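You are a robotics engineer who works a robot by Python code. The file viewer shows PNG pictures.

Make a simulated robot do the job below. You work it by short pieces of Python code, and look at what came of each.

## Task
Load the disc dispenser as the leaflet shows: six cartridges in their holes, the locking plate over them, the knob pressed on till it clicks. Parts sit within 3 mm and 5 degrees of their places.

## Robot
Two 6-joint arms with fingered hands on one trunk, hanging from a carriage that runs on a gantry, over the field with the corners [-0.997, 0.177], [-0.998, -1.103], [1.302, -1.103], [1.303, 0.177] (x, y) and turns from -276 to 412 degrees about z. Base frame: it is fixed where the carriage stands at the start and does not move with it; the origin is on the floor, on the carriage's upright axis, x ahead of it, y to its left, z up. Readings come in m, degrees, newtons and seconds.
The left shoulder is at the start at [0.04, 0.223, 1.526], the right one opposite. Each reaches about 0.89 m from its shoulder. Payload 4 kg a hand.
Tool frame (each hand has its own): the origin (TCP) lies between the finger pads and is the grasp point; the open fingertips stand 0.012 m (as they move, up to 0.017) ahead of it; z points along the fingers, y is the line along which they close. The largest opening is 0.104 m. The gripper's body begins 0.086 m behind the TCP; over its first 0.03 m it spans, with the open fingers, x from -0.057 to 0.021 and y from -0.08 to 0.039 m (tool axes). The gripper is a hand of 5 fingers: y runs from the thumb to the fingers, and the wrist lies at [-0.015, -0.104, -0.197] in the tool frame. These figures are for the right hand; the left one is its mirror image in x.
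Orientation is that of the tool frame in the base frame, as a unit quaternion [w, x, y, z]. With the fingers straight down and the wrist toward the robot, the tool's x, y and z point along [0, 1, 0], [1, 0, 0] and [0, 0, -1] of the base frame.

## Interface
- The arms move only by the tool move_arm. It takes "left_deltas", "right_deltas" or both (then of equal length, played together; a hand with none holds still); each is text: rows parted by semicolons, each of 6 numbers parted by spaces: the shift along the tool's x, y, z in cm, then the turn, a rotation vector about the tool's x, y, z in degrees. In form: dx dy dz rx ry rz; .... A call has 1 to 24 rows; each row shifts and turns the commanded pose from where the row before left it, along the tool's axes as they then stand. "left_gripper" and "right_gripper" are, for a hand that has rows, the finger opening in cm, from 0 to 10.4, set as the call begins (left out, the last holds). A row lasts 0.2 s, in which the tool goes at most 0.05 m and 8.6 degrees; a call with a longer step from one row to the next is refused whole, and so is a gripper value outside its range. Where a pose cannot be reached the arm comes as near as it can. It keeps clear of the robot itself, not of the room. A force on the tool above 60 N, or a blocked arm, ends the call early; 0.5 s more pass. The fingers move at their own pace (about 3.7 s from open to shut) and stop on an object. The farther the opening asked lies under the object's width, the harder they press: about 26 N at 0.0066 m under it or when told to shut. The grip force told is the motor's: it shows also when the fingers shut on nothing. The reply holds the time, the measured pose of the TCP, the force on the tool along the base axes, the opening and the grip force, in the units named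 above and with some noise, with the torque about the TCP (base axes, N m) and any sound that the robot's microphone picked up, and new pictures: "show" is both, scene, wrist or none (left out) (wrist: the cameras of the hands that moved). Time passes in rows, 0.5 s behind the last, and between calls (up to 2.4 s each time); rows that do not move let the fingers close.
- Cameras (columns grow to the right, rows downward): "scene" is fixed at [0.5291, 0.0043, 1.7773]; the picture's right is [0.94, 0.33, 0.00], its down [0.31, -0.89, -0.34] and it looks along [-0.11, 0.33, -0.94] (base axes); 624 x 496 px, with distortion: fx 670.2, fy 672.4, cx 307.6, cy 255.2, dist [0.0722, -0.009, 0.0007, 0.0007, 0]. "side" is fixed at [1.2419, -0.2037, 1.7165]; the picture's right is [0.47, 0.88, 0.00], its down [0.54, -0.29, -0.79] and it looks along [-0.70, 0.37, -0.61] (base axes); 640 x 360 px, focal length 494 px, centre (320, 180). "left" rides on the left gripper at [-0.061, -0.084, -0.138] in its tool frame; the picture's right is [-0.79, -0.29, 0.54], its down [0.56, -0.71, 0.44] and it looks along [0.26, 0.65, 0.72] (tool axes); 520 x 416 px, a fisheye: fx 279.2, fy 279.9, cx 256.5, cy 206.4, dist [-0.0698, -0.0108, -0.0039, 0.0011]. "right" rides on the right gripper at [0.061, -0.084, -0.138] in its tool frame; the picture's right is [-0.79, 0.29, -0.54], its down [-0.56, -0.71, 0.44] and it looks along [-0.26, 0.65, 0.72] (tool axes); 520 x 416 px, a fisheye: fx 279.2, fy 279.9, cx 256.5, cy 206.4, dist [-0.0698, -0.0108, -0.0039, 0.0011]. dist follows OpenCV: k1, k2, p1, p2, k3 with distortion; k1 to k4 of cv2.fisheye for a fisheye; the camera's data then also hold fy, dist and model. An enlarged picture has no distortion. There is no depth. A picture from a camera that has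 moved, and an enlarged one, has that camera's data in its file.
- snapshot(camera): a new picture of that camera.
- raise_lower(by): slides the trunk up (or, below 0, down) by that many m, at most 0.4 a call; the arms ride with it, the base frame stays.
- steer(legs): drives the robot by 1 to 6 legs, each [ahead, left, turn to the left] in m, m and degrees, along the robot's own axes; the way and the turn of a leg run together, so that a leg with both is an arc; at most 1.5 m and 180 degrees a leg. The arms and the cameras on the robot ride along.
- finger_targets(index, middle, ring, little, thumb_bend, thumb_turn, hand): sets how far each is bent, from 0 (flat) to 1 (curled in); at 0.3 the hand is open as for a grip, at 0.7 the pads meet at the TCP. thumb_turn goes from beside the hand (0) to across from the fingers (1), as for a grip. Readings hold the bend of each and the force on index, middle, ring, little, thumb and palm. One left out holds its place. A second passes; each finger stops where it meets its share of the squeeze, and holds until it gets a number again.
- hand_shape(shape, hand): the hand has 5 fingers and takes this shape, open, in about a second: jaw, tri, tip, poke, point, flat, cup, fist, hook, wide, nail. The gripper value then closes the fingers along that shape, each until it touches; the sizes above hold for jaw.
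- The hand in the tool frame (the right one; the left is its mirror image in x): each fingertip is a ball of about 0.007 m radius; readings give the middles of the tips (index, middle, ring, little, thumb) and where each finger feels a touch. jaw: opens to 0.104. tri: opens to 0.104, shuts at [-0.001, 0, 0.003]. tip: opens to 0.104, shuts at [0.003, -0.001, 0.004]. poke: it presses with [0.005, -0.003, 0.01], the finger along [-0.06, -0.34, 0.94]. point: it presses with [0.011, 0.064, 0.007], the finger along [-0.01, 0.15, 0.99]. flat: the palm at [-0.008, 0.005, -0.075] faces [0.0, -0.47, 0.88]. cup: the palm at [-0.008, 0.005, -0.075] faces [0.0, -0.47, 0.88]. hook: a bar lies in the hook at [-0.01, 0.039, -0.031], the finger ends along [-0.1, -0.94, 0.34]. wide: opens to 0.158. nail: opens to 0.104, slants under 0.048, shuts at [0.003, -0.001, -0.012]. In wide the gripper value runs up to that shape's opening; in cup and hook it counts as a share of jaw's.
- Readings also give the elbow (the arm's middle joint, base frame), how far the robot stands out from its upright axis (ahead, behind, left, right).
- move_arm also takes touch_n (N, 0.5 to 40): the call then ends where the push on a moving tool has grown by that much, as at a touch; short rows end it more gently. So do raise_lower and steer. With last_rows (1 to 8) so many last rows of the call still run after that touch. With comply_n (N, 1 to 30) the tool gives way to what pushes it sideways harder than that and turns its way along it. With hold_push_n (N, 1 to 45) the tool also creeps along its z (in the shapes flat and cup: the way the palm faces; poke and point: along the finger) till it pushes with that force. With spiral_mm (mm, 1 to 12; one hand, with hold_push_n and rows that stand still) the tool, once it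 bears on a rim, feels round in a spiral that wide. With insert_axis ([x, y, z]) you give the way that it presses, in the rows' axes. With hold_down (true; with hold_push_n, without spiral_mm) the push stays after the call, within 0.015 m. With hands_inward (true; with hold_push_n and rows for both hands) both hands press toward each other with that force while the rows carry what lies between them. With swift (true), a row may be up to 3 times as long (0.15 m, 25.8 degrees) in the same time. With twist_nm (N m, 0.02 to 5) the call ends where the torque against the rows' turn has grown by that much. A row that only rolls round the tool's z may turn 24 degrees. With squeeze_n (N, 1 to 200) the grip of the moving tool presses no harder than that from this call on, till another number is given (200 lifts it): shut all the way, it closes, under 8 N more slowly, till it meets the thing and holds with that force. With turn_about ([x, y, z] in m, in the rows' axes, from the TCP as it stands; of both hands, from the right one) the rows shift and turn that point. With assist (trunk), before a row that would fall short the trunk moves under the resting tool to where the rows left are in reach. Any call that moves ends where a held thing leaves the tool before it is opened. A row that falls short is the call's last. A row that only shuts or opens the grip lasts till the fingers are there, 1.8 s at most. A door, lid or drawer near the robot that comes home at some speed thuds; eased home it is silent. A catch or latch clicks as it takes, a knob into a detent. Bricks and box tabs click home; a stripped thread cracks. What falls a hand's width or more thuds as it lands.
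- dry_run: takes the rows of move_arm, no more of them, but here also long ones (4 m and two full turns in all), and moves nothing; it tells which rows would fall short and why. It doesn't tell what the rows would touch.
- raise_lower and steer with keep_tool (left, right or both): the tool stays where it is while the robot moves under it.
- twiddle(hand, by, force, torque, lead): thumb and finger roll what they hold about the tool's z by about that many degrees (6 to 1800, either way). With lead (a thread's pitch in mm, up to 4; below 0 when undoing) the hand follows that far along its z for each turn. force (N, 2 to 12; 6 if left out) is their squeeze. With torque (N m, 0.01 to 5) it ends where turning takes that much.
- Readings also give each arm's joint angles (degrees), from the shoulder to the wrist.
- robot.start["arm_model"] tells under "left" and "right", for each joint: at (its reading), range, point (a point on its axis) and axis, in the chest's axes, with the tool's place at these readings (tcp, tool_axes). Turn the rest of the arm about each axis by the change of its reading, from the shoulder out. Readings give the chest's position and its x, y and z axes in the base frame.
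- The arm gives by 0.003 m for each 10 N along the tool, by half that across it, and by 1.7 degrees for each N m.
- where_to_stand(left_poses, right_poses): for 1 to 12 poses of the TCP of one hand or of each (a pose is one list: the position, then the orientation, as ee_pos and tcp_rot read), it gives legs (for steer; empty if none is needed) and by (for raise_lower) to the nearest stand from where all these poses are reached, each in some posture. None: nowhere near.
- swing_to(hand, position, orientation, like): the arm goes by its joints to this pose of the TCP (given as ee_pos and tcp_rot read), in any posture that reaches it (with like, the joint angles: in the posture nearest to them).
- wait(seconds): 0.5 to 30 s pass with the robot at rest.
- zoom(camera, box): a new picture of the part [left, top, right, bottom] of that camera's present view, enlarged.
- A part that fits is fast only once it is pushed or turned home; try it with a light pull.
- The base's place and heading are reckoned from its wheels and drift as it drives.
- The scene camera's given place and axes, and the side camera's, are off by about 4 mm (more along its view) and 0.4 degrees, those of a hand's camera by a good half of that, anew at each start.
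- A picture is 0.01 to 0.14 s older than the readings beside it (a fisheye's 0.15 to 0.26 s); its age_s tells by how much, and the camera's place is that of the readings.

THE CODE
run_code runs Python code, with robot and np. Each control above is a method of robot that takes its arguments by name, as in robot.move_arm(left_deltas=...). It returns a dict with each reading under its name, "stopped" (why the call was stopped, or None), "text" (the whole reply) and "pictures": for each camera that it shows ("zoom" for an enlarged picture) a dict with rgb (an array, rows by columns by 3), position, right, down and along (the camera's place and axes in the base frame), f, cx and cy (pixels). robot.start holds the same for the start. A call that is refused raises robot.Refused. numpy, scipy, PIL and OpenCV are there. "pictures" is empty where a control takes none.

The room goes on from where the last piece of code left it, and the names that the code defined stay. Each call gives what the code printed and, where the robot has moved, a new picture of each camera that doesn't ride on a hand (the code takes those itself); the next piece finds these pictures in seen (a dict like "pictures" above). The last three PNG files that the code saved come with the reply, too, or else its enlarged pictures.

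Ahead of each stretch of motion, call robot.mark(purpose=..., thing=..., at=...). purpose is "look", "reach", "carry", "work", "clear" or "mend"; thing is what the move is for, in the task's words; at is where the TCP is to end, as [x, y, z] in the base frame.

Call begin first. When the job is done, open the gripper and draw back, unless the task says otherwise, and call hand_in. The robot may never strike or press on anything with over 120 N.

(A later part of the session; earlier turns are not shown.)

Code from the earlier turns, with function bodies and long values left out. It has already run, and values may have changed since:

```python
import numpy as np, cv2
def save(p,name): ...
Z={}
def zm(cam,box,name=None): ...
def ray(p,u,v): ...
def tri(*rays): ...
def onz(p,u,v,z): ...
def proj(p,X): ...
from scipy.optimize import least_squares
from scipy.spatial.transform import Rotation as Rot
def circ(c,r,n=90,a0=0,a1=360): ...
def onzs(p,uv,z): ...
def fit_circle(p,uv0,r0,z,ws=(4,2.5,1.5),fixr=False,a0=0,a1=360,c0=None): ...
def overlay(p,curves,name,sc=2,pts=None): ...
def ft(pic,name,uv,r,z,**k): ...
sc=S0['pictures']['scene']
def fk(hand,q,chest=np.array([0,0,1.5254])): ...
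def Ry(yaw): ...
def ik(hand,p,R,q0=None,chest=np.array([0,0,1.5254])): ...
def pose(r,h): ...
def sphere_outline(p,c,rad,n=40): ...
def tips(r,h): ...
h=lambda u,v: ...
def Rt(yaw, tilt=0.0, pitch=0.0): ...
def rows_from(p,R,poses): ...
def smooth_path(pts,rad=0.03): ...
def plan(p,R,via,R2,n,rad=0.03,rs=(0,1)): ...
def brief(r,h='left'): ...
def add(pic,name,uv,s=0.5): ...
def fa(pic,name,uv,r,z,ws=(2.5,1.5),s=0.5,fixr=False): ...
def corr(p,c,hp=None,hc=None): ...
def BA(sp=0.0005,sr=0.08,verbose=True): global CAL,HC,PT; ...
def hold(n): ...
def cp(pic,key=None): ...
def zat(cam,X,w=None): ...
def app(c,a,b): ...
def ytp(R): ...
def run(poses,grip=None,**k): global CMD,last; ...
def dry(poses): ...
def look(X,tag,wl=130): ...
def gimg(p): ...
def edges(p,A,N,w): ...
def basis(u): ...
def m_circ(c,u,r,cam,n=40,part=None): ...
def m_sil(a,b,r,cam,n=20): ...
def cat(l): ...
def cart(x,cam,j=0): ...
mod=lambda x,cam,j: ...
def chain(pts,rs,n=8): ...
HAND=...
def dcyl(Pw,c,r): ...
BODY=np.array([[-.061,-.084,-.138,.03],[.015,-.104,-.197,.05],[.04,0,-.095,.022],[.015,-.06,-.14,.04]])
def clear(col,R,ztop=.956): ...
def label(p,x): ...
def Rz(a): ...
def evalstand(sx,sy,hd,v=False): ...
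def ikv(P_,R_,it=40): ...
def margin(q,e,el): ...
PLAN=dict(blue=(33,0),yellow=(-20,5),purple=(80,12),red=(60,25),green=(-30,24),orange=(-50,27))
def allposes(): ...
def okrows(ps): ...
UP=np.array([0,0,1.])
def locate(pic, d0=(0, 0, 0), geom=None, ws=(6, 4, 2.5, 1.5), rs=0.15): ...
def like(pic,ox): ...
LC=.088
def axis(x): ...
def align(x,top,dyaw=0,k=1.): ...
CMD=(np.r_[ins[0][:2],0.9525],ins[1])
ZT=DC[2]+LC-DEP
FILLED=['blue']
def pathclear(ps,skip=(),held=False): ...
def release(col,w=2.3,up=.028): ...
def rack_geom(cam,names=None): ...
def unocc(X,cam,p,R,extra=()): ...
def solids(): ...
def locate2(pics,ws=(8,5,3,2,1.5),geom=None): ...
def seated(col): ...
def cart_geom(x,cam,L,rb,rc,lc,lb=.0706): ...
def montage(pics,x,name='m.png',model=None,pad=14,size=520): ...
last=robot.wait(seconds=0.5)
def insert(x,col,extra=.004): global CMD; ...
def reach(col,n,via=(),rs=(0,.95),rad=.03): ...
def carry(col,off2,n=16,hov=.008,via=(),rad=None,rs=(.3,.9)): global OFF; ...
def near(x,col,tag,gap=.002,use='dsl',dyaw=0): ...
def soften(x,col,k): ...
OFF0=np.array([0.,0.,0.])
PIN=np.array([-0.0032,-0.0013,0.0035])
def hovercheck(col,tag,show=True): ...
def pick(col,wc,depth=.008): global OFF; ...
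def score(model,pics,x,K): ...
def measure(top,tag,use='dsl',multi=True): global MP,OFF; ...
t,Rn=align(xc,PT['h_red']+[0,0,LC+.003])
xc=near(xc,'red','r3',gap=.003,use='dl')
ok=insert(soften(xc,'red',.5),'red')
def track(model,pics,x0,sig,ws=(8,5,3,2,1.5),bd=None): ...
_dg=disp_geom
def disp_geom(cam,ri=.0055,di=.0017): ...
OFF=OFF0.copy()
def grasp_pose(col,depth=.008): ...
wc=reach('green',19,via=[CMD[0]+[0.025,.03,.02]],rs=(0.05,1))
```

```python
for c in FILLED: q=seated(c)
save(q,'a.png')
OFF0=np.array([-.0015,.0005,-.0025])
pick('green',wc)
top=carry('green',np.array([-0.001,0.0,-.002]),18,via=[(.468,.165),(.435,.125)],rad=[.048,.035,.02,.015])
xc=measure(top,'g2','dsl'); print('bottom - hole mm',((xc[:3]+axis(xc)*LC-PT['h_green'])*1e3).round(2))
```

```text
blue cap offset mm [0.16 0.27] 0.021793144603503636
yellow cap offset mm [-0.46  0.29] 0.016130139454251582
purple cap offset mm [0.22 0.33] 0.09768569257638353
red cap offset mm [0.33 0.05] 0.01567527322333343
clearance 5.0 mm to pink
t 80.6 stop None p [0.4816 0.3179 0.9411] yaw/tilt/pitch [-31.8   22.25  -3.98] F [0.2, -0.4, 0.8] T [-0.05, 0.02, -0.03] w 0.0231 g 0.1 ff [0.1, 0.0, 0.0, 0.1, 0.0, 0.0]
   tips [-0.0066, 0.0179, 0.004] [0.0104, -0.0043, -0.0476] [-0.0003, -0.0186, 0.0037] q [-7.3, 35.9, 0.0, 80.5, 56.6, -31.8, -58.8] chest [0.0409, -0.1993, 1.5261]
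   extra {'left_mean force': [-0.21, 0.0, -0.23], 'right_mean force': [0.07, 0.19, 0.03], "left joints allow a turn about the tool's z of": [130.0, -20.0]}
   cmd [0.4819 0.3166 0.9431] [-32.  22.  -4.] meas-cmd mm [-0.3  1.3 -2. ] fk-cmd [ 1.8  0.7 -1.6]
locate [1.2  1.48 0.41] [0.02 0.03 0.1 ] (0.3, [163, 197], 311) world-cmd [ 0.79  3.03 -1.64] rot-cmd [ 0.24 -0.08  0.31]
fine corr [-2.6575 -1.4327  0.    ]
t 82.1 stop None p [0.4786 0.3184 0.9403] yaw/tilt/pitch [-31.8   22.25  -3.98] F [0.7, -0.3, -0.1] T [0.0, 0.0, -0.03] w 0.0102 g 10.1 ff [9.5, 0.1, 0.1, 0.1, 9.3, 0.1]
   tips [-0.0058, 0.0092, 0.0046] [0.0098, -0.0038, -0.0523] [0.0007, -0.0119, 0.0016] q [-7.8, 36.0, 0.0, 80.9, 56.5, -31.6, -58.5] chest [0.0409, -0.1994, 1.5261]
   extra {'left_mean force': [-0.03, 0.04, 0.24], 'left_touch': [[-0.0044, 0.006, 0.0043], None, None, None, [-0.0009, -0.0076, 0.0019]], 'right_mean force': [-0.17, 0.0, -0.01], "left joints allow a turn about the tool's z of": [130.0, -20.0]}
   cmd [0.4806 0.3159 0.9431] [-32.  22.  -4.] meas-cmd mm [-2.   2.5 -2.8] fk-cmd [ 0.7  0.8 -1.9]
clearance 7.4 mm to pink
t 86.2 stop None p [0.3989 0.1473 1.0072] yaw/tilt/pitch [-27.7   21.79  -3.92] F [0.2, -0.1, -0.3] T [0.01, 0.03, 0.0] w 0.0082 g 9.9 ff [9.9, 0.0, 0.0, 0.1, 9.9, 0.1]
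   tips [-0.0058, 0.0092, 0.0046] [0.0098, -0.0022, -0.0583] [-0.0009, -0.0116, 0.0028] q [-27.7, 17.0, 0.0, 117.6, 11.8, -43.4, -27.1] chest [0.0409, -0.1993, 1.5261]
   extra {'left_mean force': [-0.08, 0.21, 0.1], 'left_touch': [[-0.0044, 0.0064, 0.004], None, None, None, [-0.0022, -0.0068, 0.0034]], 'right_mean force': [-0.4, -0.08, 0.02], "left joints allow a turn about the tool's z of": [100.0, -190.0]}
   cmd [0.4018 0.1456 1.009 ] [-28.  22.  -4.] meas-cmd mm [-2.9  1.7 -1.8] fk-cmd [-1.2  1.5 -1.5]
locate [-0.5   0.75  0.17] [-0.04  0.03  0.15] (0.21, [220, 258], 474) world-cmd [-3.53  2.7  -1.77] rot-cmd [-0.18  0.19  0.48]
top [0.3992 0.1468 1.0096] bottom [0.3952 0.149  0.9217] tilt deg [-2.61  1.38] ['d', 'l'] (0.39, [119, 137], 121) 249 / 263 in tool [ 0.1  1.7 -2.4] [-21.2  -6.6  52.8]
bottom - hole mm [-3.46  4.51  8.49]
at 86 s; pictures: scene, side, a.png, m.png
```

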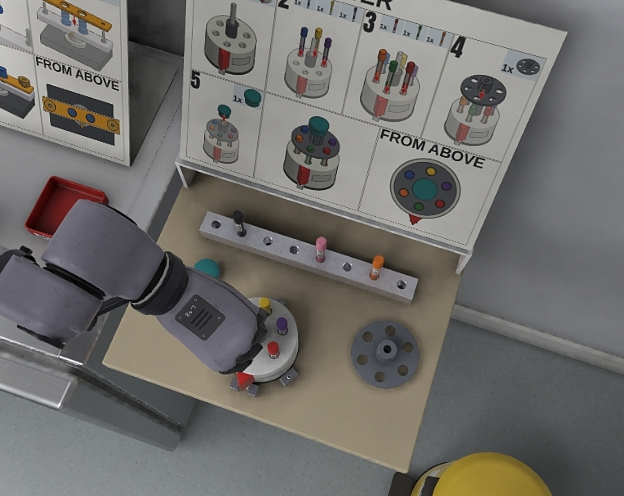

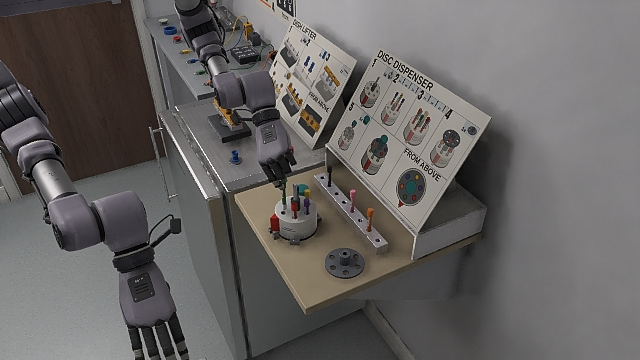

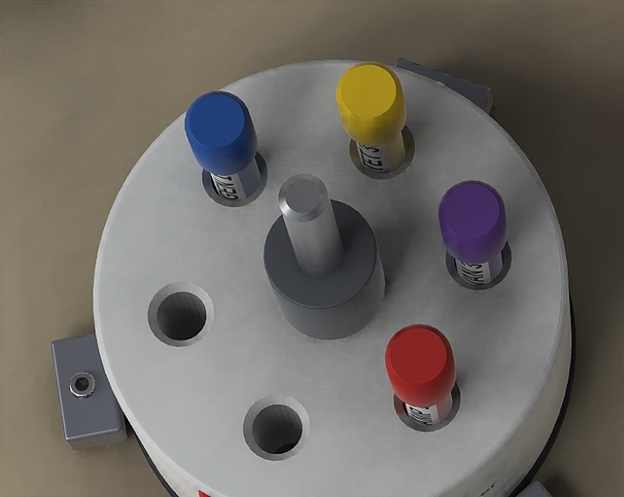

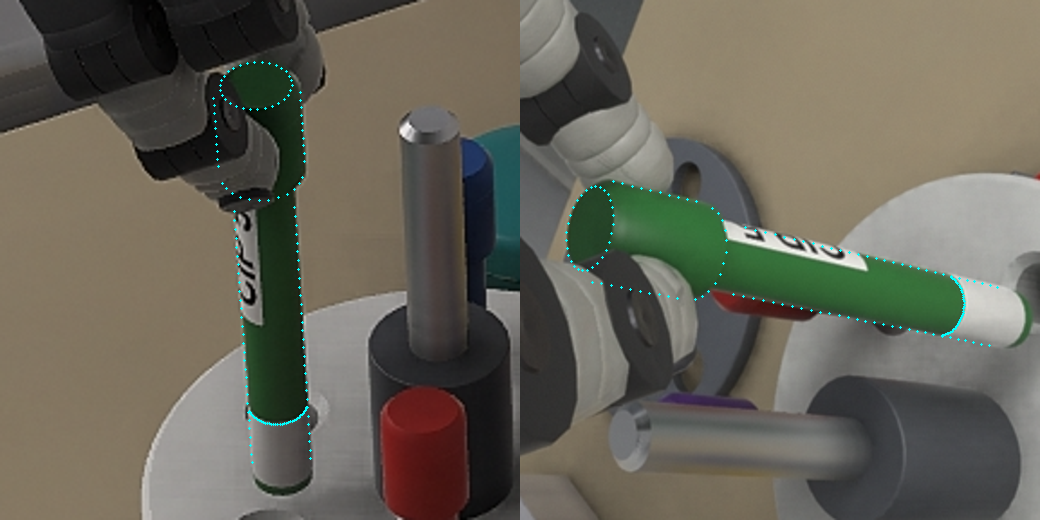

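```python
def finish(x,col,tag,use):
    y=x.copy(); y[:2]=PT['h_'+col][:2]+.75*(x[:2]-PT['h_'+col][:2])
    x=near(y,col,tag+'3',gap=.003,use=use); e=(x[:3]+axis(x)*LC-PT['h_'+col])[:2]
    assert np.linalg.norm(e)<.003 and MP[1]>.8 and np.linalg.norm(x[3:5])<.03,'check'
    ok=insert(soften(x,col,.5),col); print(ok)
    return measure(np.r_[PT['h_'+col][:2],ZT],tag+'4',use,multi=False)
xs=finish(xc,'green','g','dl')
```

```text
clearance 14.4 mm to post
t 87.3 stop None p [0.3993 0.1462 1.001 ] yaw/tilt/pitch [-26.67  22.09  -7.19] F [0.5, -0.1, -1.2] T [0.01, -0.01, 0.02] w 0.0089 g 9.7 ff [9.6, 0.0, 0.0, 0.0, 9.7, 0.0]
   tips [-0.0058, 0.0092, 0.0046] [0.0098, -0.0022, -0.0583] [0.0003, -0.0116, 0.0027] q [-28.8, 17.0, 0.0, 116.2, 12.8, -38.0, -27.3] chest [0.0409, -0.1993, 1.5261]
   extra {'left_mean force': [0.02, -0.16, -0.17], 'left_touch': [[-0.0049, 0.0066, 0.0044], None, None, None, [0.0003, -0.0068, 0.0031]], 'right_mean force': [-0.03, -0.06, 0.43], "left joints allow a turn about the tool's z of": [110.0, -200.0]}
   cmd [0.4015 0.1438 1.0036] [-26.81  21.98  -7.18] meas-cmd mm [-2.2  2.4 -2.6] fk-cmd [ 0.   1.3 -1.2]
locate [ 1.01 -0.63 -0.11] [0.   0.07 0.03] (0.24, [209, 244], 461) world-cmd [-1.29  1.87 -2.85] rot-cmd [0.09 0.01 0.17]
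top [0.4004 0.1457 1.0049] bottom [0.3992 0.1474 0.917 ] tilt deg [-0.75  1.11] ['d', 'l'] (0.35, [118, 141], 124) 243 / 271 in tool [ 1.7  0.7 -3.8] [-20.9  -7.8  52.8]
bottom - hole mm [0.55 2.91 3.73]
clearance 7.4 mm to collar
t 91.4 stop stopped in row 18 (left hand): the force on the tool changed by as much as was asked; the commanded pose now lies on the row's line, as far along as the tool got p [0.3995 0.146  0.9524] yaw/tilt/pitch [-26.24  21.5   -7.73] F [0.3, 0.8, 0.9] T [0.0, 0.02, 0.01] w 0.0082 g 10.4 ff [9.7, 0.0, 0.0, 0.0, 9.7, 0.0]
   tips [-0.0058, 0.0092, 0.0046] [0.0098, -0.0022, -0.0583] [-0.0009, -0.0129, 0.0035] q [-26.6, 13.9, 0.0, 107.0, 15.5, -31.4, -33.3] chest [0.0409, -0.1993, 1.5261]
   extra {'left_touch': [[-0.0056, 0.0061, 0.0046], None, None, None, [-0.002, -0.0068, 0.0021]], "left joints allow a turn about the tool's z of": [140.0, -20.0], 'stopped in row 18 (left hand)': "the force on the tool changed by as much as was asked; the commanded pose now lies on the row's line, as far along as the tool got"}
   cmd [0.4006 0.1431 0.9514] [-26.58  21.65  -7.81] meas-cmd mm [-1.1  2.9  1. ] fk-cmd [0.1 0.3 2.2]
   CMD reset to measured
expected z 0.9553731069177293
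False
locate [ 0.9   1.06 -3.32] [0.02 0.01 0.13] (0.58, [72, 109], 360) world-cmd [-0.37  4.27 -3.63] rot-cmd [-0.08  0.14  0.49]
top [0.4027 0.1457 0.9561] bottom [0.387  0.1452 0.8695] tilt deg [-10.43  -0.3 ] ['d', 'l'] (0.54, [26, 33], 36) 47 / 100 in tool [ 2.1  3.9 -6.3] [-25.1 -15.8  49. ]
at 91 s; pictures: scene, side, m.png
```

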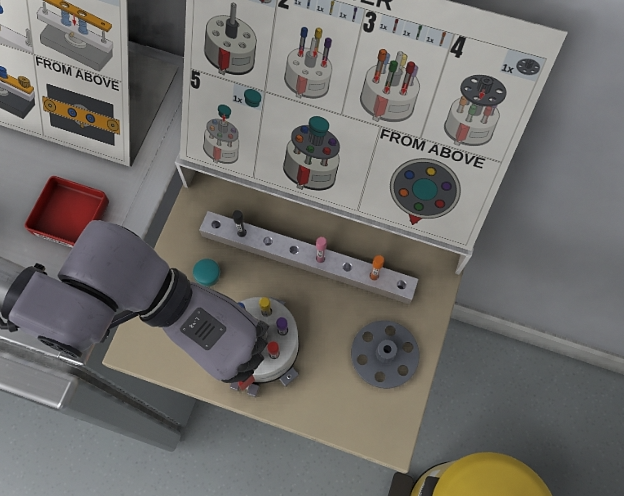

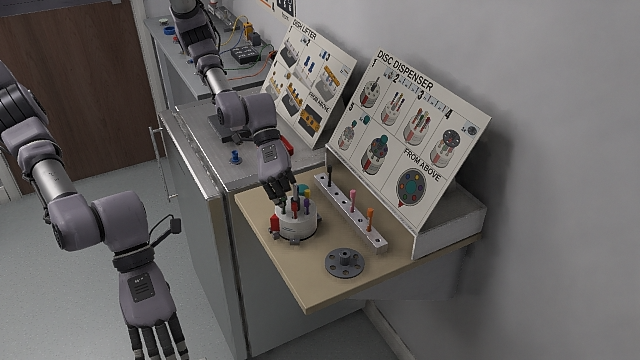

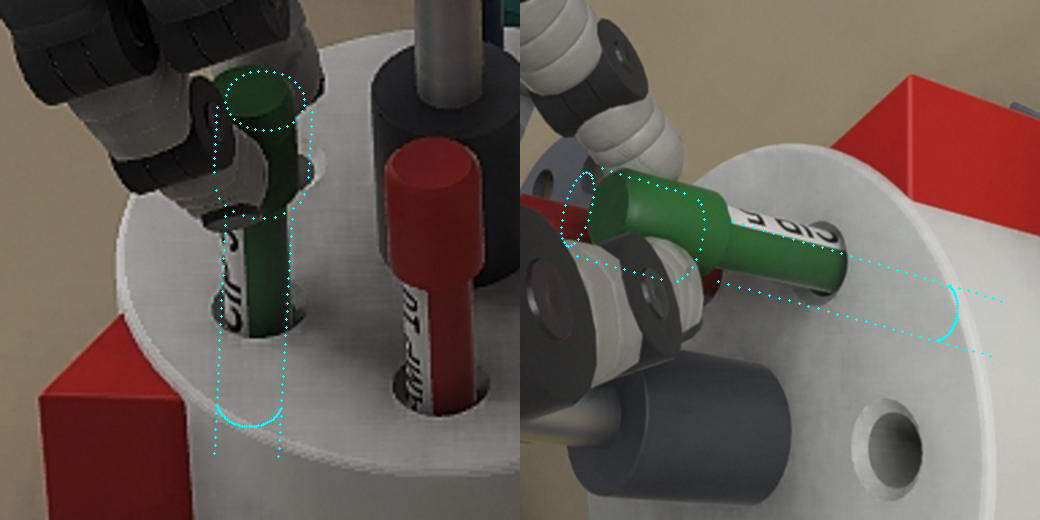

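```python
OFF=np.array([-.001,.002,0]); xs=measure(np.r_[PT['h_green'][:2],ZT],'g4','dl',multi=False)
for t in (22,25,28): print(t,[(y,clear('orange',Rt(y,t,-7),ZT)[:2].round(1).tolist()) for y in (-58,-55,-52,-49,-46,-43)])
FILLED.append('green'); release('green',up=.030)
```

```text
locate [0.89 1.19 0.86] [0.02 0.09 0.09] (0.2, [148, 208], 373) world-cmd [-0.47  4.3   0.35] rot-cmd [-0.08  0.22  0.45]
top [0.4    0.144  0.9565] bottom [0.399  0.1435 0.8685] tilt deg [-0.63 -0.35] ['d', 'l'] (0.2, [43, 65], 44) 106 / 112 in tool [-1.6  1.9 -4.2] [-21.5  -7.5  52.6]
22 [(-58, [9.9, 2.4]), (-55, [9.8, 3.2]), (-52, [9.6, 3.9]), (-49, [9.4, 4.7]), (-46, [9.0, 4.4]), (-43, [8.7, 3.3])]
25 [(-58, [12.5, 2.5]), (-55, [12.4, 3.2]), (-52, [12.2, 3.9]), (-49, [12.0, 4.7]), (-46, [11.7, 4.5]), (-43, [11.3, 3.5])]
28 [(-58, [15.1, 2.6]), (-55, [15.0, 3.2]), (-52, [14.9, 3.9]), (-49, [14.6, 4.7]), (-46, [14.3, 4.5]), (-43, [13.9, 3.6])]
t 93.9 stop None p [0.3999 0.145  0.9831] yaw/tilt/pitch [-26.24  21.65  -7.7 ] F [-0.6, 0.2, -0.3] T [-0.03, -0.06, 0.01] w 0.0259 g 0.0 ff [0.1, 0.1, 0.0, 0.0, 0.0, 0.0]
   tips [-0.0072, 0.0186, 0.0042] [0.0096, -0.0028, -0.0469] [0.0004, -0.0198, 0.003] q [-28.1, 15.8, 0.0, 112.9, 14.0, -35.4, -29.5] chest [0.041, -0.1994, 1.5261]
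   extra {"left joints allow a turn about the tool's z of": [120.0, -190.0]}
   cmd [0.4006 0.1431 0.9827] [-26.58  21.65  -7.81] meas-cmd mm [-0.7  1.9  0.4] fk-cmd [0.9 0.5 1.7]
at 94 s; pictures: scene, side, m.png
```

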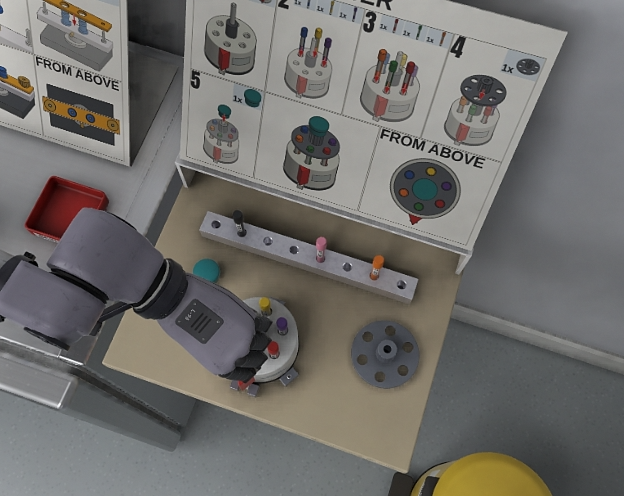

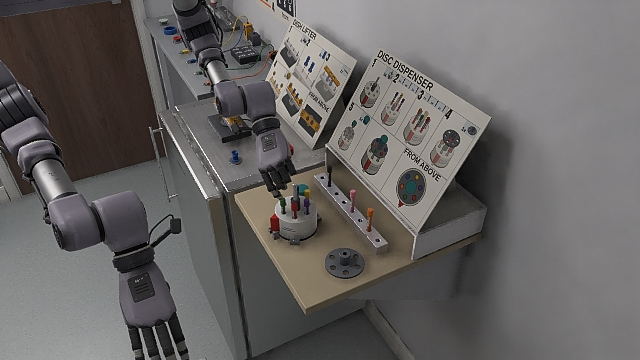

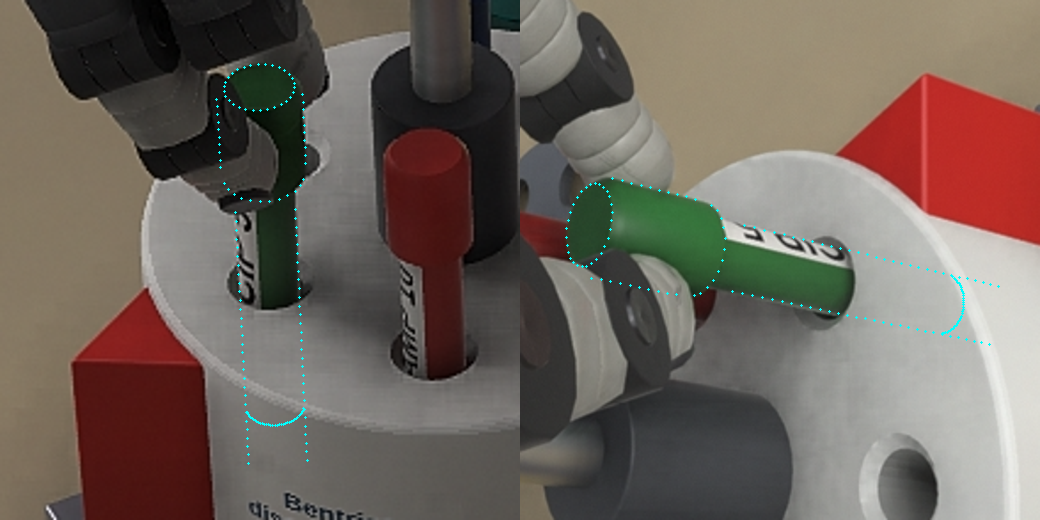

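```python
BODY=np.r_[BODY,[[.015,-.13,-.232,.052],[.015,-.06,-.138,.042]]]
PLAN['orange']=(-48,25,-6); print(clear('orange',grasp_pose('orange')[1])[2:])
OFF0=np.array([-.0005,.002,0.]); OFF=OFF0.copy()
wc=reach('orange',15,via=[CMD[0]+[0.012,.002,.042]],rs=(0.1,1))
seated('green');
```

```text
[40.2097 23.7708]
clearance 7.7 mm to orange
t 97.3 stop None p [0.5186 0.3176 0.9617] yaw/tilt/pitch [-51.8   24.95  -6.16] F [0.5, 0.1, -0.1] T [0.01, -0.01, 0.02] w 0.0259 g 0.1 ff [0.1, 0.0, 0.0, 0.1, 0.1, 0.0]
   tips [-0.0072, 0.0186, 0.0042] [0.0096, -0.0028, -0.0469] [0.0004, -0.0198, 0.003] q [3.6, 40.1, 0.0, 69.6, 83.8, -46.4, -96.8] chest [0.0409, -0.1993, 1.5261]
   extra {'left_mean force': [0.08, -0.08, -0.22], 'right_mean force': [-0.32, -0.52, 0.58], "left joints allow a turn about the tool's z of": [100.0, -40.0]}
   cmd [0.5202 0.3157 0.9623] [-52.  25.  -6.] meas-cmd mm [-1.6  1.9 -0.6] fk-cmd [0.6 1.5 0.9]
locate [ 0.16  0.55 -0.7 ] [-0.02  0.07  0.16] (0.3, [87, 175], 233) world-cmd [-1.56  2.84 -1.44] rot-cmd [-0.17  0.01  0.28]
green cap offset mm [-0.11 -0.24] 0.016939303898424758
at 97 s; pictures: scene, side, l_v.png, d_v.png
```

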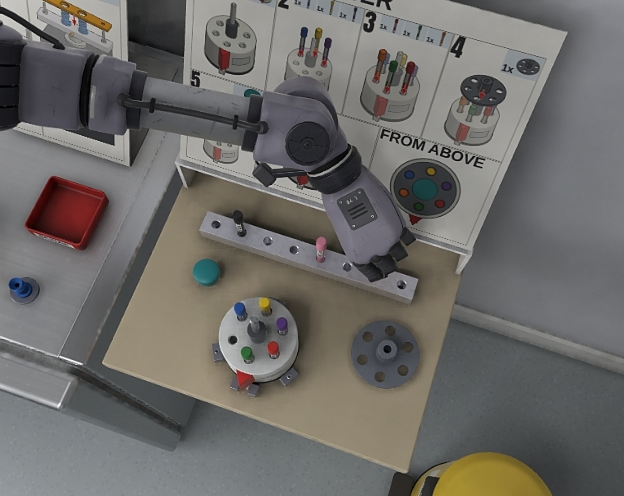

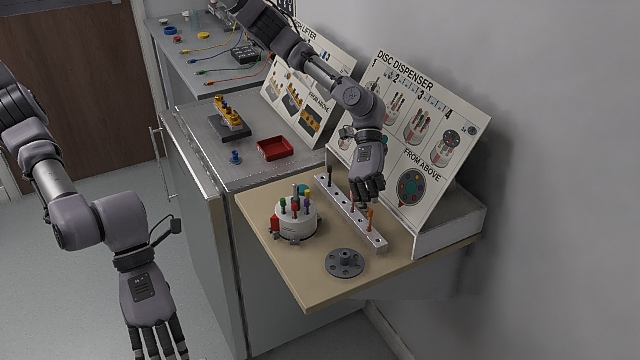

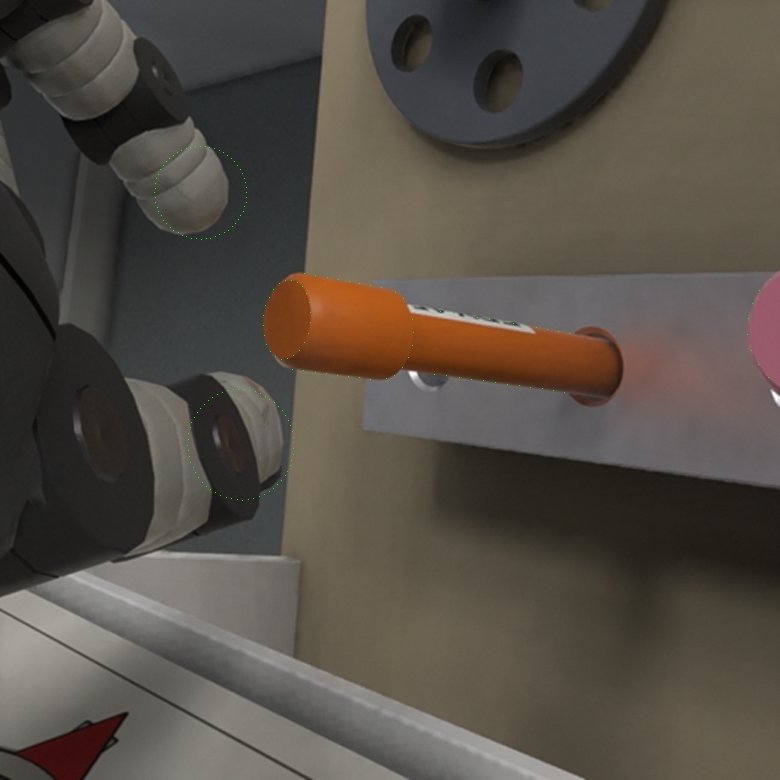

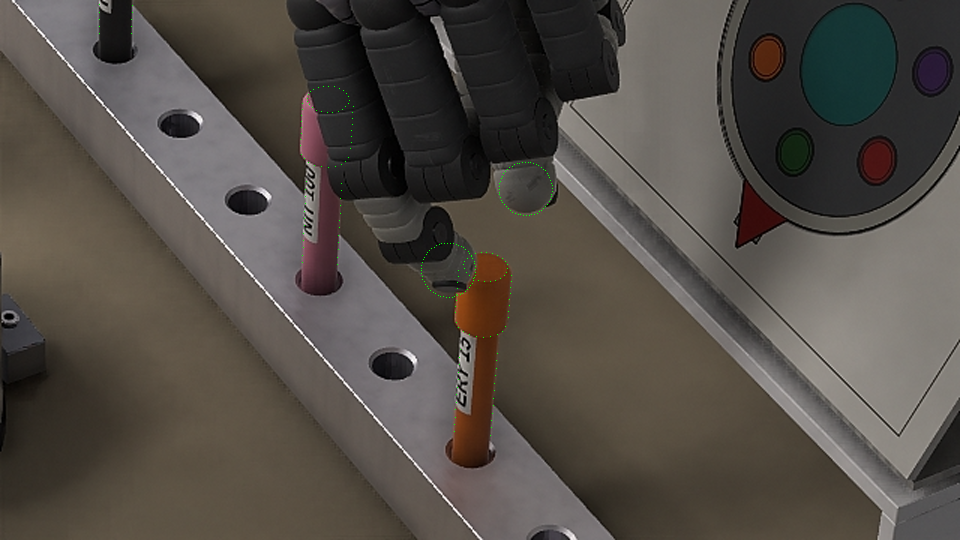

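```python
g,Rg=grasp_pose('orange'); Rn=Rt(*PLAN['orange']); t=PT['h_orange']+[.002,0,.092]
for via,z,rad in [([(.385,.25),(.338,.205),(.345,.168)],1.02,[.048,.03,.02,.015,.012]),([(.372,.215)],1.052,[.06,.03,.012])]:
    ps=plan(g,Rg,[[g[0],g[1],z]]+[[v[0],v[1],z] for v in via]+[[t[0],t[1],z-.003],t],Rn,18,rad=rad,rs=(.3,.9))+[(t-[0,0,.05],Rn)]
    q,e,el=ikv(np.array([p for p,_ in ps])-last['chest position'],np.array([R for _,R in ps])); print(q.round(0)[::2],e.max())
    print(robot.dry_run(left_deltas=rows_from(*CMD,[(g,Rg)]+ps))['text'].split('\n')[0])
```

```text
[[   5.   38.   66.   84.  -46. -100.]
 [   2.   41.   73.   83.  -46.  -94.]
 [  -5.   47.   84.   82.  -43.  -84.]
 [ -18.   52.   96.   82.  -34.  -76.]
 [ -31.   57.  106.   75.  -22.  -65.]
 [ -43.   57.  113.   55.  -14.  -47.]
 [ -48.   51.  118.   37.  -14.  -35.]
 [ -44.   41.  121.   35.  -24.  -40.]
 [ -37.   36.  120.   38.  -30.  -47.]
 [ -32.   29.  110.   46.  -30.  -62.]] 6.324341308563069e-16
every row is in reach
[[   5.   38.   66.   84.  -46. -100.]
 [   2.   41.   73.   83.  -46.  -93.]
 [  -3.   46.   83.   82.  -45.  -84.]
 [ -14.   54.   97.   81.  -37.  -72.]
 [ -29.   60.  108.   71.  -24.  -57.]
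 [ -42.   61.  116.   47.  -15.  -35.]
 [ -45.   54.  121.   32.  -18.  -26.]
 [ -40.   41.  124.   33.  -30.  -38.]
 [ -37.   36.  120.   38.  -30.  -47.]
 [ -32.   29.  110.   46.  -30.  -62.]] 5.170369732625889e-16
every row is in reach
at 97 s; pictures: scene, side
```

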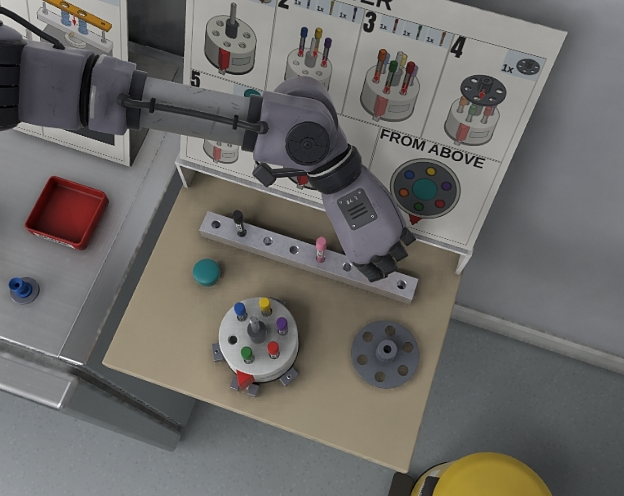

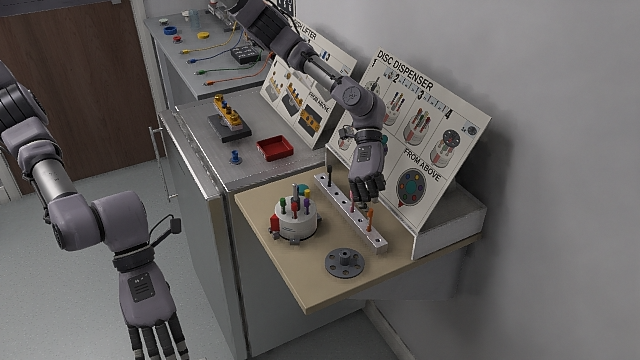

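```python
pick('orange',wc,depth=.0075)
top=carry('orange',np.array([-0.0015,0.002,0.]),21,via=[(.385,.255),(.333,.208),(.34,.163)],rad=[.048,.03,.025,.018,.012])
xc=measure(top,'o2','dsl'); print('bottom - hole mm',((xc[:3]+axis(xc)*LC-PT['h_orange'])*1e3).round(2))
```

```text
clearance 26.5 mm to leaflet
t 98.6 stop None p [0.5193 0.3173 0.9405] yaw/tilt/pitch [-51.8   24.95  -6.16] F [-0.5, -0.7, 0.1] T [-0.02, -0.01, 0.0] w 0.0259 g 0.0 ff [0.1, 0.0, 0.1, 0.1, 0.0, 0.1]
   tips [-0.0072, 0.0186, 0.0042] [0.0096, -0.0028, -0.0469] [0.0004, -0.0198, 0.003] q [6.4, 37.8, 0.0, 63.5, 84.8, -46.7, -102.2] chest [0.0409, -0.1993, 1.5261]
   extra {'left_mean force': [-0.24, 0.13, 0.04], 'right_mean force': [0.29, 0.26, -0.23], "left joints allow a turn about the tool's z of": [100.0, -40.0]}
   cmd [0.5208 0.3153 0.9415] [-52.  25.  -6.] meas-cmd mm [-1.5  2.  -1. ] fk-cmd [0.6 0.4 0. ]
locate [-0.56  1.16 -0.94] [0.02 0.04 0.1 ] (0.31, [74, 146], 200) world-cmd [-2.08  3.49 -2.05] rot-cmd [-0.13 -0.01  0.23]
fine corr [ 1.0556 -1.0723  0.    ]
t 101.0 stop None p [0.5199 0.3163 0.9414] yaw/tilt/pitch [-51.8   24.95  -6.16] F [0.2, -0.5, -0.5] T [-0.02, 0.01, 0.02] w 0.014 g 10.0 ff [7.8, 0.0, 0.0, 0.1, 7.7, 0.0]
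   tips [-0.0075, 0.0116, 0.0031] [0.01, -0.0026, -0.0581] [0.0002, -0.0098, 0.0018] q [6.4, 37.7, 0.0, 63.7, 84.6, -46.6, -102.1] chest [0.0409, -0.1994, 1.5261]
   extra {'left_mean force': [-0.13, -0.17, 0.07], 'left_touch': [[-0.0051, 0.0078, 0.003], None, None, None, [-0.0022, -0.0048, 0.0017]], 'right_mean force': [-0.22, 0.04, 0.14], "left joints allow a turn about the tool's z of": [100.0, -40.0]}
   cmd [0.5213 0.3147 0.9415] [-52.  25.  -6.] meas-cmd mm [-1.4  1.6 -0.1] fk-cmd [ 1.2 -0.2  0.5]
clearance 5.1 mm to body
t 105.8 stop None p [0.374  0.1606 1.0065] yaw/tilt/pitch [-47.72  24.79  -6.21] F [0.6, 0.9, -0.7] T [0.02, -0.01, 0.0] w 0.0115 g 9.9 ff [7.9, 0.1, 0.0, 0.0, 7.8, 0.1]
   tips [-0.0072, 0.0123, 0.0044] [0.0095, -0.0019, -0.059] [-0.0002, -0.0111, 0.0032] q [-36.0, 34.5, 0.0, 118.7, 39.1, -30.8, -48.8] chest [0.0409, -0.1993, 1.5261]
   extra {'left_mean force': [0.24, 0.2, -0.08], 'left_touch': [[-0.0055, 0.0082, 0.0039], None, None, None, [-0.0019, -0.0068, 0.0034]], 'right_mean force': [0.16, -0.05, -0.03], "left joints allow a turn about the tool's z of": [110.0, -30.0]}
   cmd [0.3731 0.1592 1.005 ] [-48.  25.  -6.] meas-cmd mm [0.9 1.4 1.5] fk-cmd [1.9 0.1 1.6]
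locate [1.28 0.89 0.54] [0.   0.05 0.06] (0.23, [192, 190], 380) world-cmd [2.13 2.4  1.89] rot-cmd [-0.28  0.08  0.26]
top [0.3746 0.1581 1.0093] bottom [0.3719 0.1621 0.9214] tilt deg [-1.79  2.62] ['d', 'l'] (0.2, [137, 138], 141) 273 / 286 in tool [-1.6  2.6 -3.1] [-23.6  -8.7  51.5]
bottom - hole mm [1.77 1.22 8.19]
at 106 s; pictures: scene, side, m.png
```

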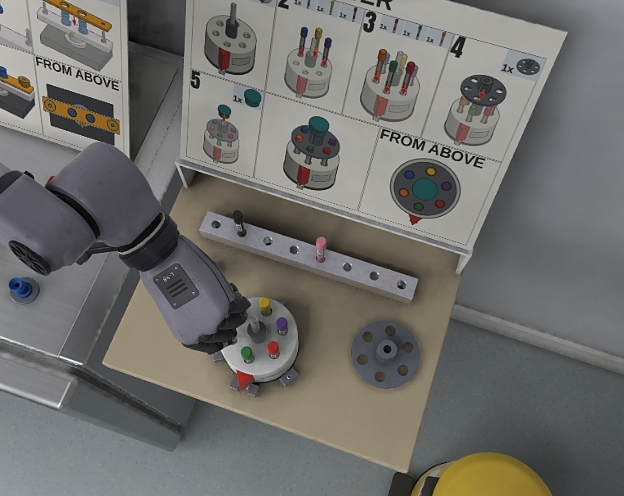

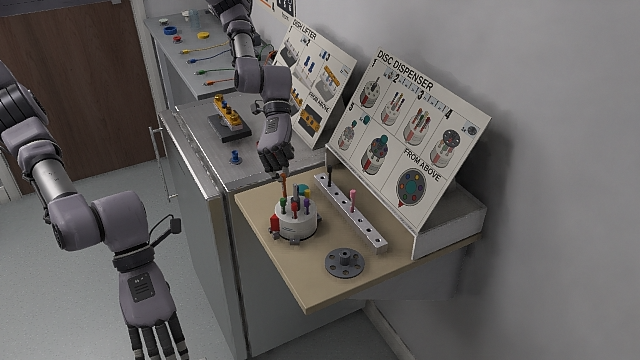

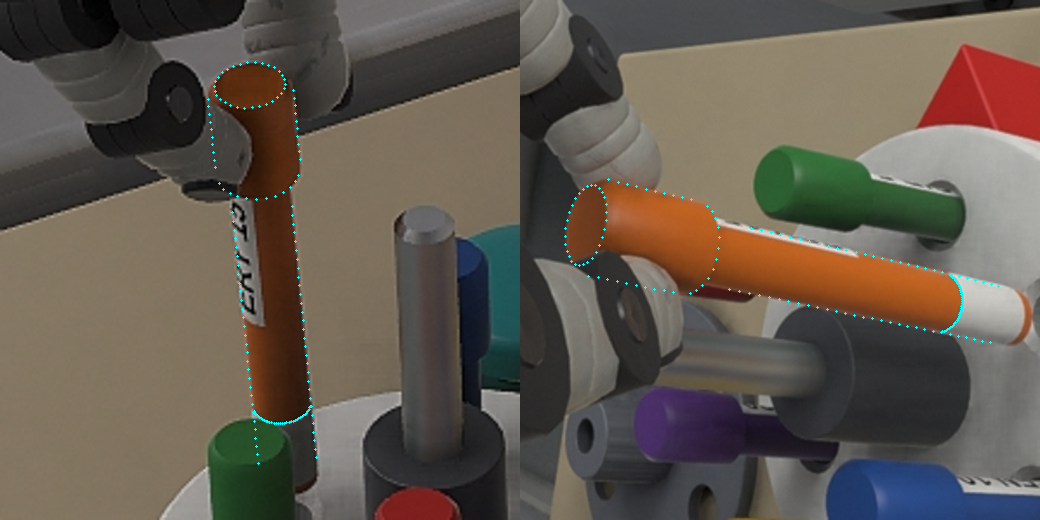

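```python
xs=finish(xc,'orange','o','dl'); save(Z['l_o4'],'a.png')
```

```text
clearance 20.8 mm to post
t 106.9 stop None p [0.3694 0.1634 0.9986] yaw/tilt/pitch [-46.3   24.29  -9.23] F [1.1, 0.1, 0.0] T [0.0, -0.01, 0.02] w 0.0115 g 10.4 ff [7.8, 0.0, 0.0, 0.0, 7.7, 0.2]
   tips [-0.0072, 0.0123, 0.0044] [0.0095, -0.0019, -0.059] [-0.0002, -0.0111, 0.0032] q [-37.2, 36.2, 0.0, 117.1, 44.9, -26.1, -52.0] chest [0.0409, -0.1994, 1.5261]
   extra {'left_mean force': [-0.11, -0.11, 0.35], 'left_touch': [[-0.005, 0.0082, 0.0035], None, None, None, [-0.0024, -0.0064, 0.0028]], 'right_mean force': [-0.25, 0.14, 0.17], "left joints allow a turn about the tool's z of": [120.0, -30.0]}
   cmd [0.3698 0.1612 0.9999] [-46.55  24.54  -9.45] meas-cmd mm [-0.4  2.2 -1.3] fk-cmd [1.4 0.6 0.4]
locate [1.75 1.78 1.36] [-0.    0.02  0.05] (0.3, [184, 182], 380) world-cmd [1.37 4.07 0.02] rot-cmd [-0.03  0.33  0.39]
top [0.3707 0.1612 1.003 ] bottom [0.3699 0.1617 0.915 ] tilt deg [-0.5   0.32] ['d', 'l'] (0.22, [111, 141], 122) 248 / 270 in tool [-1.6  3.3 -3.6] [-23.7  -8.9  51.4]
bottom - hole mm [-0.2   0.83  1.74]
clearance 2.2 mm to in blue
t 111.1 stop stopped in row 18 (left hand): the force on the tool changed by as much as was asked; the commanded pose now lies on the row's line, as far along as the tool got p [0.3671 0.1638 0.9532] yaw/tilt/pitch [-46.    24.43  -9.87] F [-0.6, -0.9, 2.3] T [-0.03, 0.02, -0.03] w 0.0131 g 10.0 ff [8.7, 0.0, 0.0, 0.0, 8.5, 0.0]
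   tips [-0.0058, 0.0108, 0.0032] [0.0095, -0.0019, -0.059] [0.0005, -0.0113, 0.0017] q [-33.2, 30.9, 0.0, 108.8, 55.0, -25.4, -67.4] chest [0.0409, -0.1993, 1.5261]
   extra {'left_touch': [[-0.0052, 0.0072, 0.003], None, None, None, [-0.002, -0.0061, 0.0023]], "left joints allow a turn about the tool's z of": [120.0, -30.0], 'stopped in row 18 (left hand)': "the force on the tool changed by as much as was asked; the commanded pose now lies on the row's line, as far along as the tool got"}
   cmd [0.3695 0.1611 0.9497] [-46.42  24.61  -9.77] meas-cmd mm [-2.4  2.7  3.5] fk-cmd [0.  1.  3.4]
   CMD reset to measured
expected z 0.9536562252690195
True
locate [ 0.32  1.84 -0.2 ] [-0.04  0.01  0.04] (0.2, [93, 96], 273) world-cmd [-2.08  4.62 -0.52] rot-cmd [-0.23  0.08  0.42]
top [0.3687 0.1614 0.9566] bottom [0.3703 0.1614 0.8686] tilt deg [ 1.02 -0.  ] ['d', 'l'] (0.2, [49, 64], 51) 110 / 122 in tool [-0.4  4.7 -3.4] [-23.   -8.3  51.8]
at 111 s; pictures: scene, side, m.png, a.png
```

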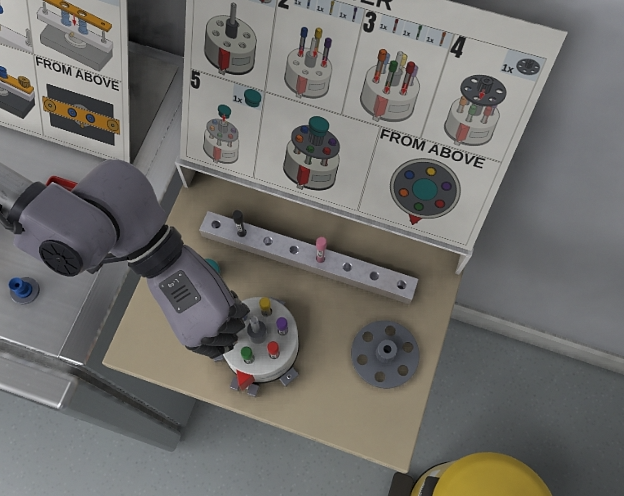

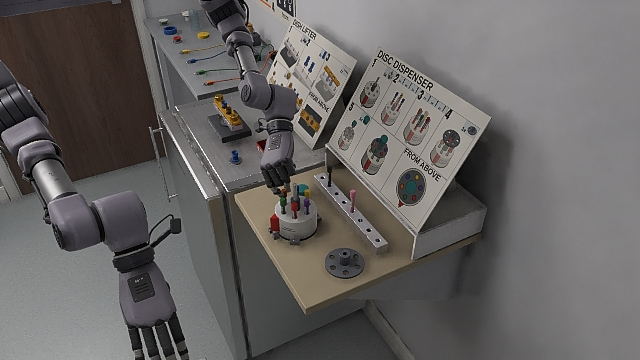

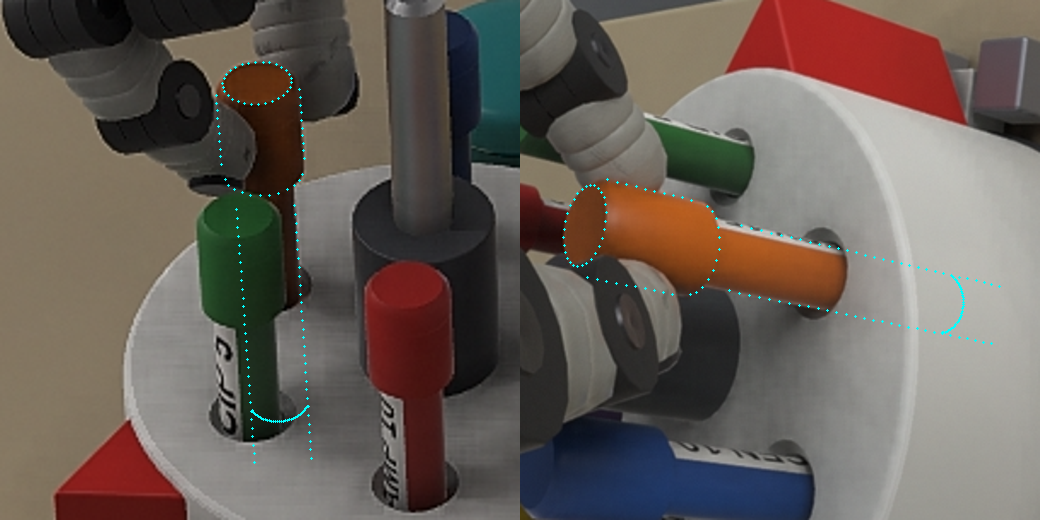

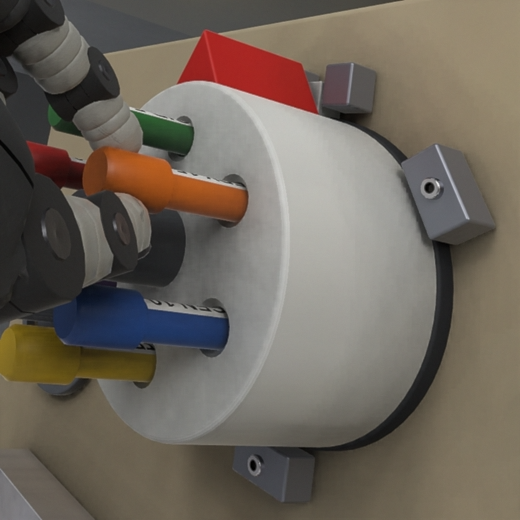

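```python
FILLED.append('orange')
p,R=CMD; s=R[:,1]*.0012; s[2]=0
robot.mark(purpose='clear',thing='orange cartridge',at=(p+[0,0,.062]).tolist())
ps=[(p+s*.5,R),(p+s,R)]+plan(p+s,R,[p+s+[0,0,.04],p+[.004,-.004,.062]],R,6,rad=.015); okrows(ps); run(ps,grip=2.1)
OFF=np.array([0,.001,0.]); PIN3=np.array([0.0005,0.0,0.0035]); Rg=Rt(20,0,-1)
gP=PT['plate_top']-[0,0,.0085]-Rg@PIN3-OFF
robot.mark(purpose='reach',thing='locking plate',at=gP.tolist())
last=robot.hand_shape(shape='tri',hand='left'); brief(last); print(last['left_fingertips'])
hv=gP+[0,0,.026]
ps=plan(*CMD,[CMD[0]+[.085,0.0,.02],hv+[0,0,.05],hv],Rg,19,rad=[.06,.04],rs=(0,.92)); ps+=[ps[-1]]*2
HANDt=HAND.copy()
HAND=np.r_[HANDt,chain([(0,-59,2),(-2,-52,-23),(-3,-42,-54)],[8,9,11]),chain([(0,-40,2),(-2,-40,-20)],[8,9]),chain([(10,59,4),(10,52,-15),(10,44,-38)],[7,8,9]),chain([(-10,57,3),(-10,52,-15),(-10,44,-38)],[7,8,9])]
assert pathclear(ps)>.005; okrows(ps+[(gP,Rg)]); HAND=HANDt
run(ps,grip=4.0); print(last['left_fingertips'])
for c in FILLED: q=seated(c)
save(q,'a.png')
```

```text
t 113.8 stop None p [0.3725 0.1594 1.0137] yaw/tilt/pitch [-45.96  24.59  -9.82] F [-1.2, 0.1, -0.2] T [-0.04, 0.0, -0.01] w 0.0206 g 0.0 ff [0.0, 0.1, 0.0, 0.0, 0.0, 0.0]
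   tips [-0.0069, 0.0165, 0.0048] [0.01, -0.0028, -0.0479] [-0.0009, -0.0178, 0.003] q [-38.1, 37.5, 0.0, 119.4, 42.4, -25.9, -48.1] chest [0.0409, -0.1993, 1.5261]
   extra {"left joints allow a turn about the tool's z of": [110.0, -30.0]}
   cmd [0.3735 0.1571 1.0155] [-46.42  24.61  -9.77] meas-cmd mm [-1.   2.3 -1.8] fk-cmd [ 0.7  1.3 -0.2]
t 114.7 stop None p [0.3727 0.1594 1.0136] yaw/tilt/pitch [-45.98  24.53  -9.92] F [-0.2, -0.6, 0.2] T [-0.02, -0.01, -0.02] w 0.0963 g 0.2 ff [0.0, 0.0, 0.0, 0.0, 0.0, 0.0]
   tips [-0.0104, 0.0575, 0.0034] [0.0093, 0.0519, 0.0041] [-0.0005, -0.0584, 0.0018] q [-38.1, 37.5, 0.0, 119.3, 42.5, -25.8, -48.2] chest [0.0409, -0.1994, 1.5261]
[[-0.0104, 0.0575, 0.0034], [0.0093, 0.0519, 0.0041], [0.026, -0.0072, -0.0559], [0.0427, -0.008, -0.0618], [-0.0005, -0.0584, 0.0018]]
clearance 14.7 mm to post
t 119.1 stop None p [0.5645 0.2233 0.9031] yaw/tilt/pitch [20.2  -0.21 -0.7 ] F [-0.6, -0.2, -0.2] T [0.0, -0.01, 0.0] w 0.0416 g 0.0 ff [0.0, 0.0, 0.1, 0.1, 0.0, 0.1]
   tips [-0.0079, 0.0268, 0.0038] [0.0096, 0.0268, 0.0035] [-0.0002, -0.0276, 0.0032] q [11.7, 12.7, 0.0, 61.0, -0.5, -37.1, 21.7] chest [0.0409, -0.1994, 1.5261]
   extra {'left_mean force': [0.02, 0.03, -0.25], 'right_mean force': [-0.04, -0.54, 0.83], "left joints allow a turn about the tool's z of": [70.0, -80.0]}
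   cmd [0.5653 0.2201 0.906 ] [20.  0. -1.] meas-cmd mm [-0.8  3.2 -2.9] fk-cmd [ 1.9  0.6 -0.7]
[[-0.0079, 0.0268, 0.0038], [0.0096, 0.0268, 0.0035], [0.0259, -0.0075, -0.0556], [0.0427, -0.008, -0.0618], [-0.0002, -0.0276, 0.0032]]
blue cap offset mm [0.01 1.1 ] 0.11341762366516225
yellow cap offset mm [-1.35  0.23] 0.08173541190935807
purple cap offset mm [-0.29  0.48] 0.11891890230236302
red cap offset mm [ 0.07 -1.03] 0.12032351265474188
green cap offset mm [ 1.9  -0.97] 0.11992193268137424
orange cap offset mm [-0.71 -0.72] 0.12870304529693544
at 119 s; pictures: scene, side, a.png
```

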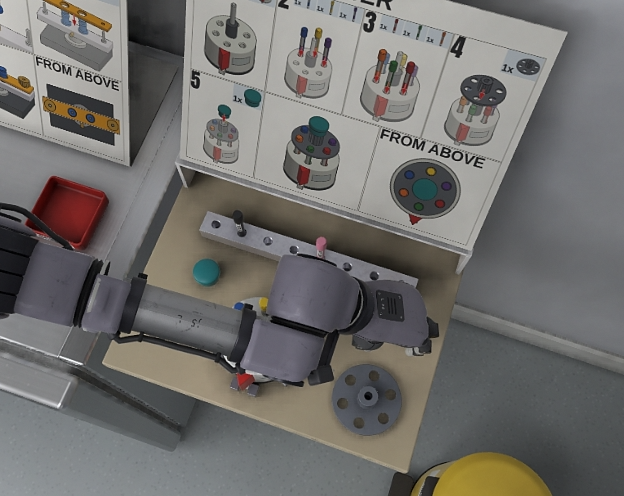

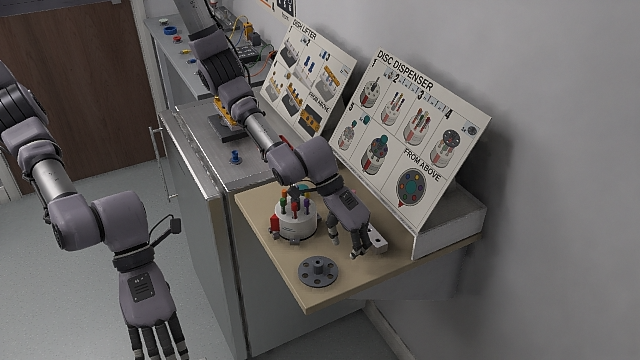

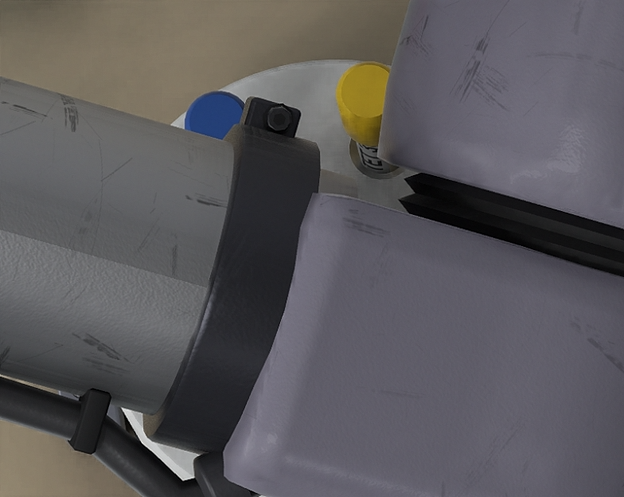

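```python
print(last['text'][-500:])
def plate_frame(x): return x[:3],Rot.from_rotvec([x[3],x[4],0]).as_matrix()@Rz(np.degrees(x[5]))
PH=float(PT['plate_top'][2]-PT['pl1'][2])
def plate(x,cam,j=0,rd=.0475,rh=.0128):
    A,M=plate_frame(x); u=M[:,2]; B=A-u*PH
    l=[m_circ(A,u,.00545,cam,24),m_circ(A,u,rh,cam,30),m_circ(B,u,rd,cam,40,'far')]
    for k in range(6):
        a=np.radians(30+60*k); l.append(m_circ(B+M@np.array([np.cos(a),np.sin(a),0])*.033,u,.00748,cam,24))
    return cat(l)
def hubsol(x):
    A,M=plate_frame(x); return np.array([np.r_[A-M[:,2]*z+M@np.array([np.cos(a),np.sin(a),0])*.009,.0042] for z in np.arange(.005,.028,.004) for a in np.arange(12)*np.pi/6])
A0=onz(cp(sc),367,395,PT['plate_top'][2]); print(A0)
ps_=cp(zat('scene',A0-[0,0,.02])); pd_=cp(zat('side',A0-[0,0,.02])); pl0=zat('left',A0-[0,0,.02],170)
save(ps_,'a.png'); save(pd_,'b.png'); save(robot.snapshot(camera='left')['pictures']['left'],'c.png')
```

```text
, 0.0041], [-0.031, 0.0586, 0.0002], [-0.0547, 0.0545, -0.0183], [0.0001, -0.0586, 0.0012]]
right_joint angles: [30.1, -15.6, 0.0, 51.6, 158.4, 46.6, -166.7]
right_elbow: [0.2738, -0.33, 1.2539]
left joints allow a turn about the tool's z of: [70.0, -80.0]
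trunk travel left (down, up): [-0.699, 0.101]
robot x, y, heading: [0.0406, -0.2022, 0.3]
stands out: [0.699, 0.094, 0.486, 0.291]
chest position: [0.0409, -0.1994, 1.5261]
chest axes: [[1.0, 0.0039, 0.0], [-0.0039, 1.0, 0.0], [0.0, 0.0, 1.0]]
[0.5574 0.1548 0.885 ]
at 119 s; pictures: a.png, b.png, c.png
```

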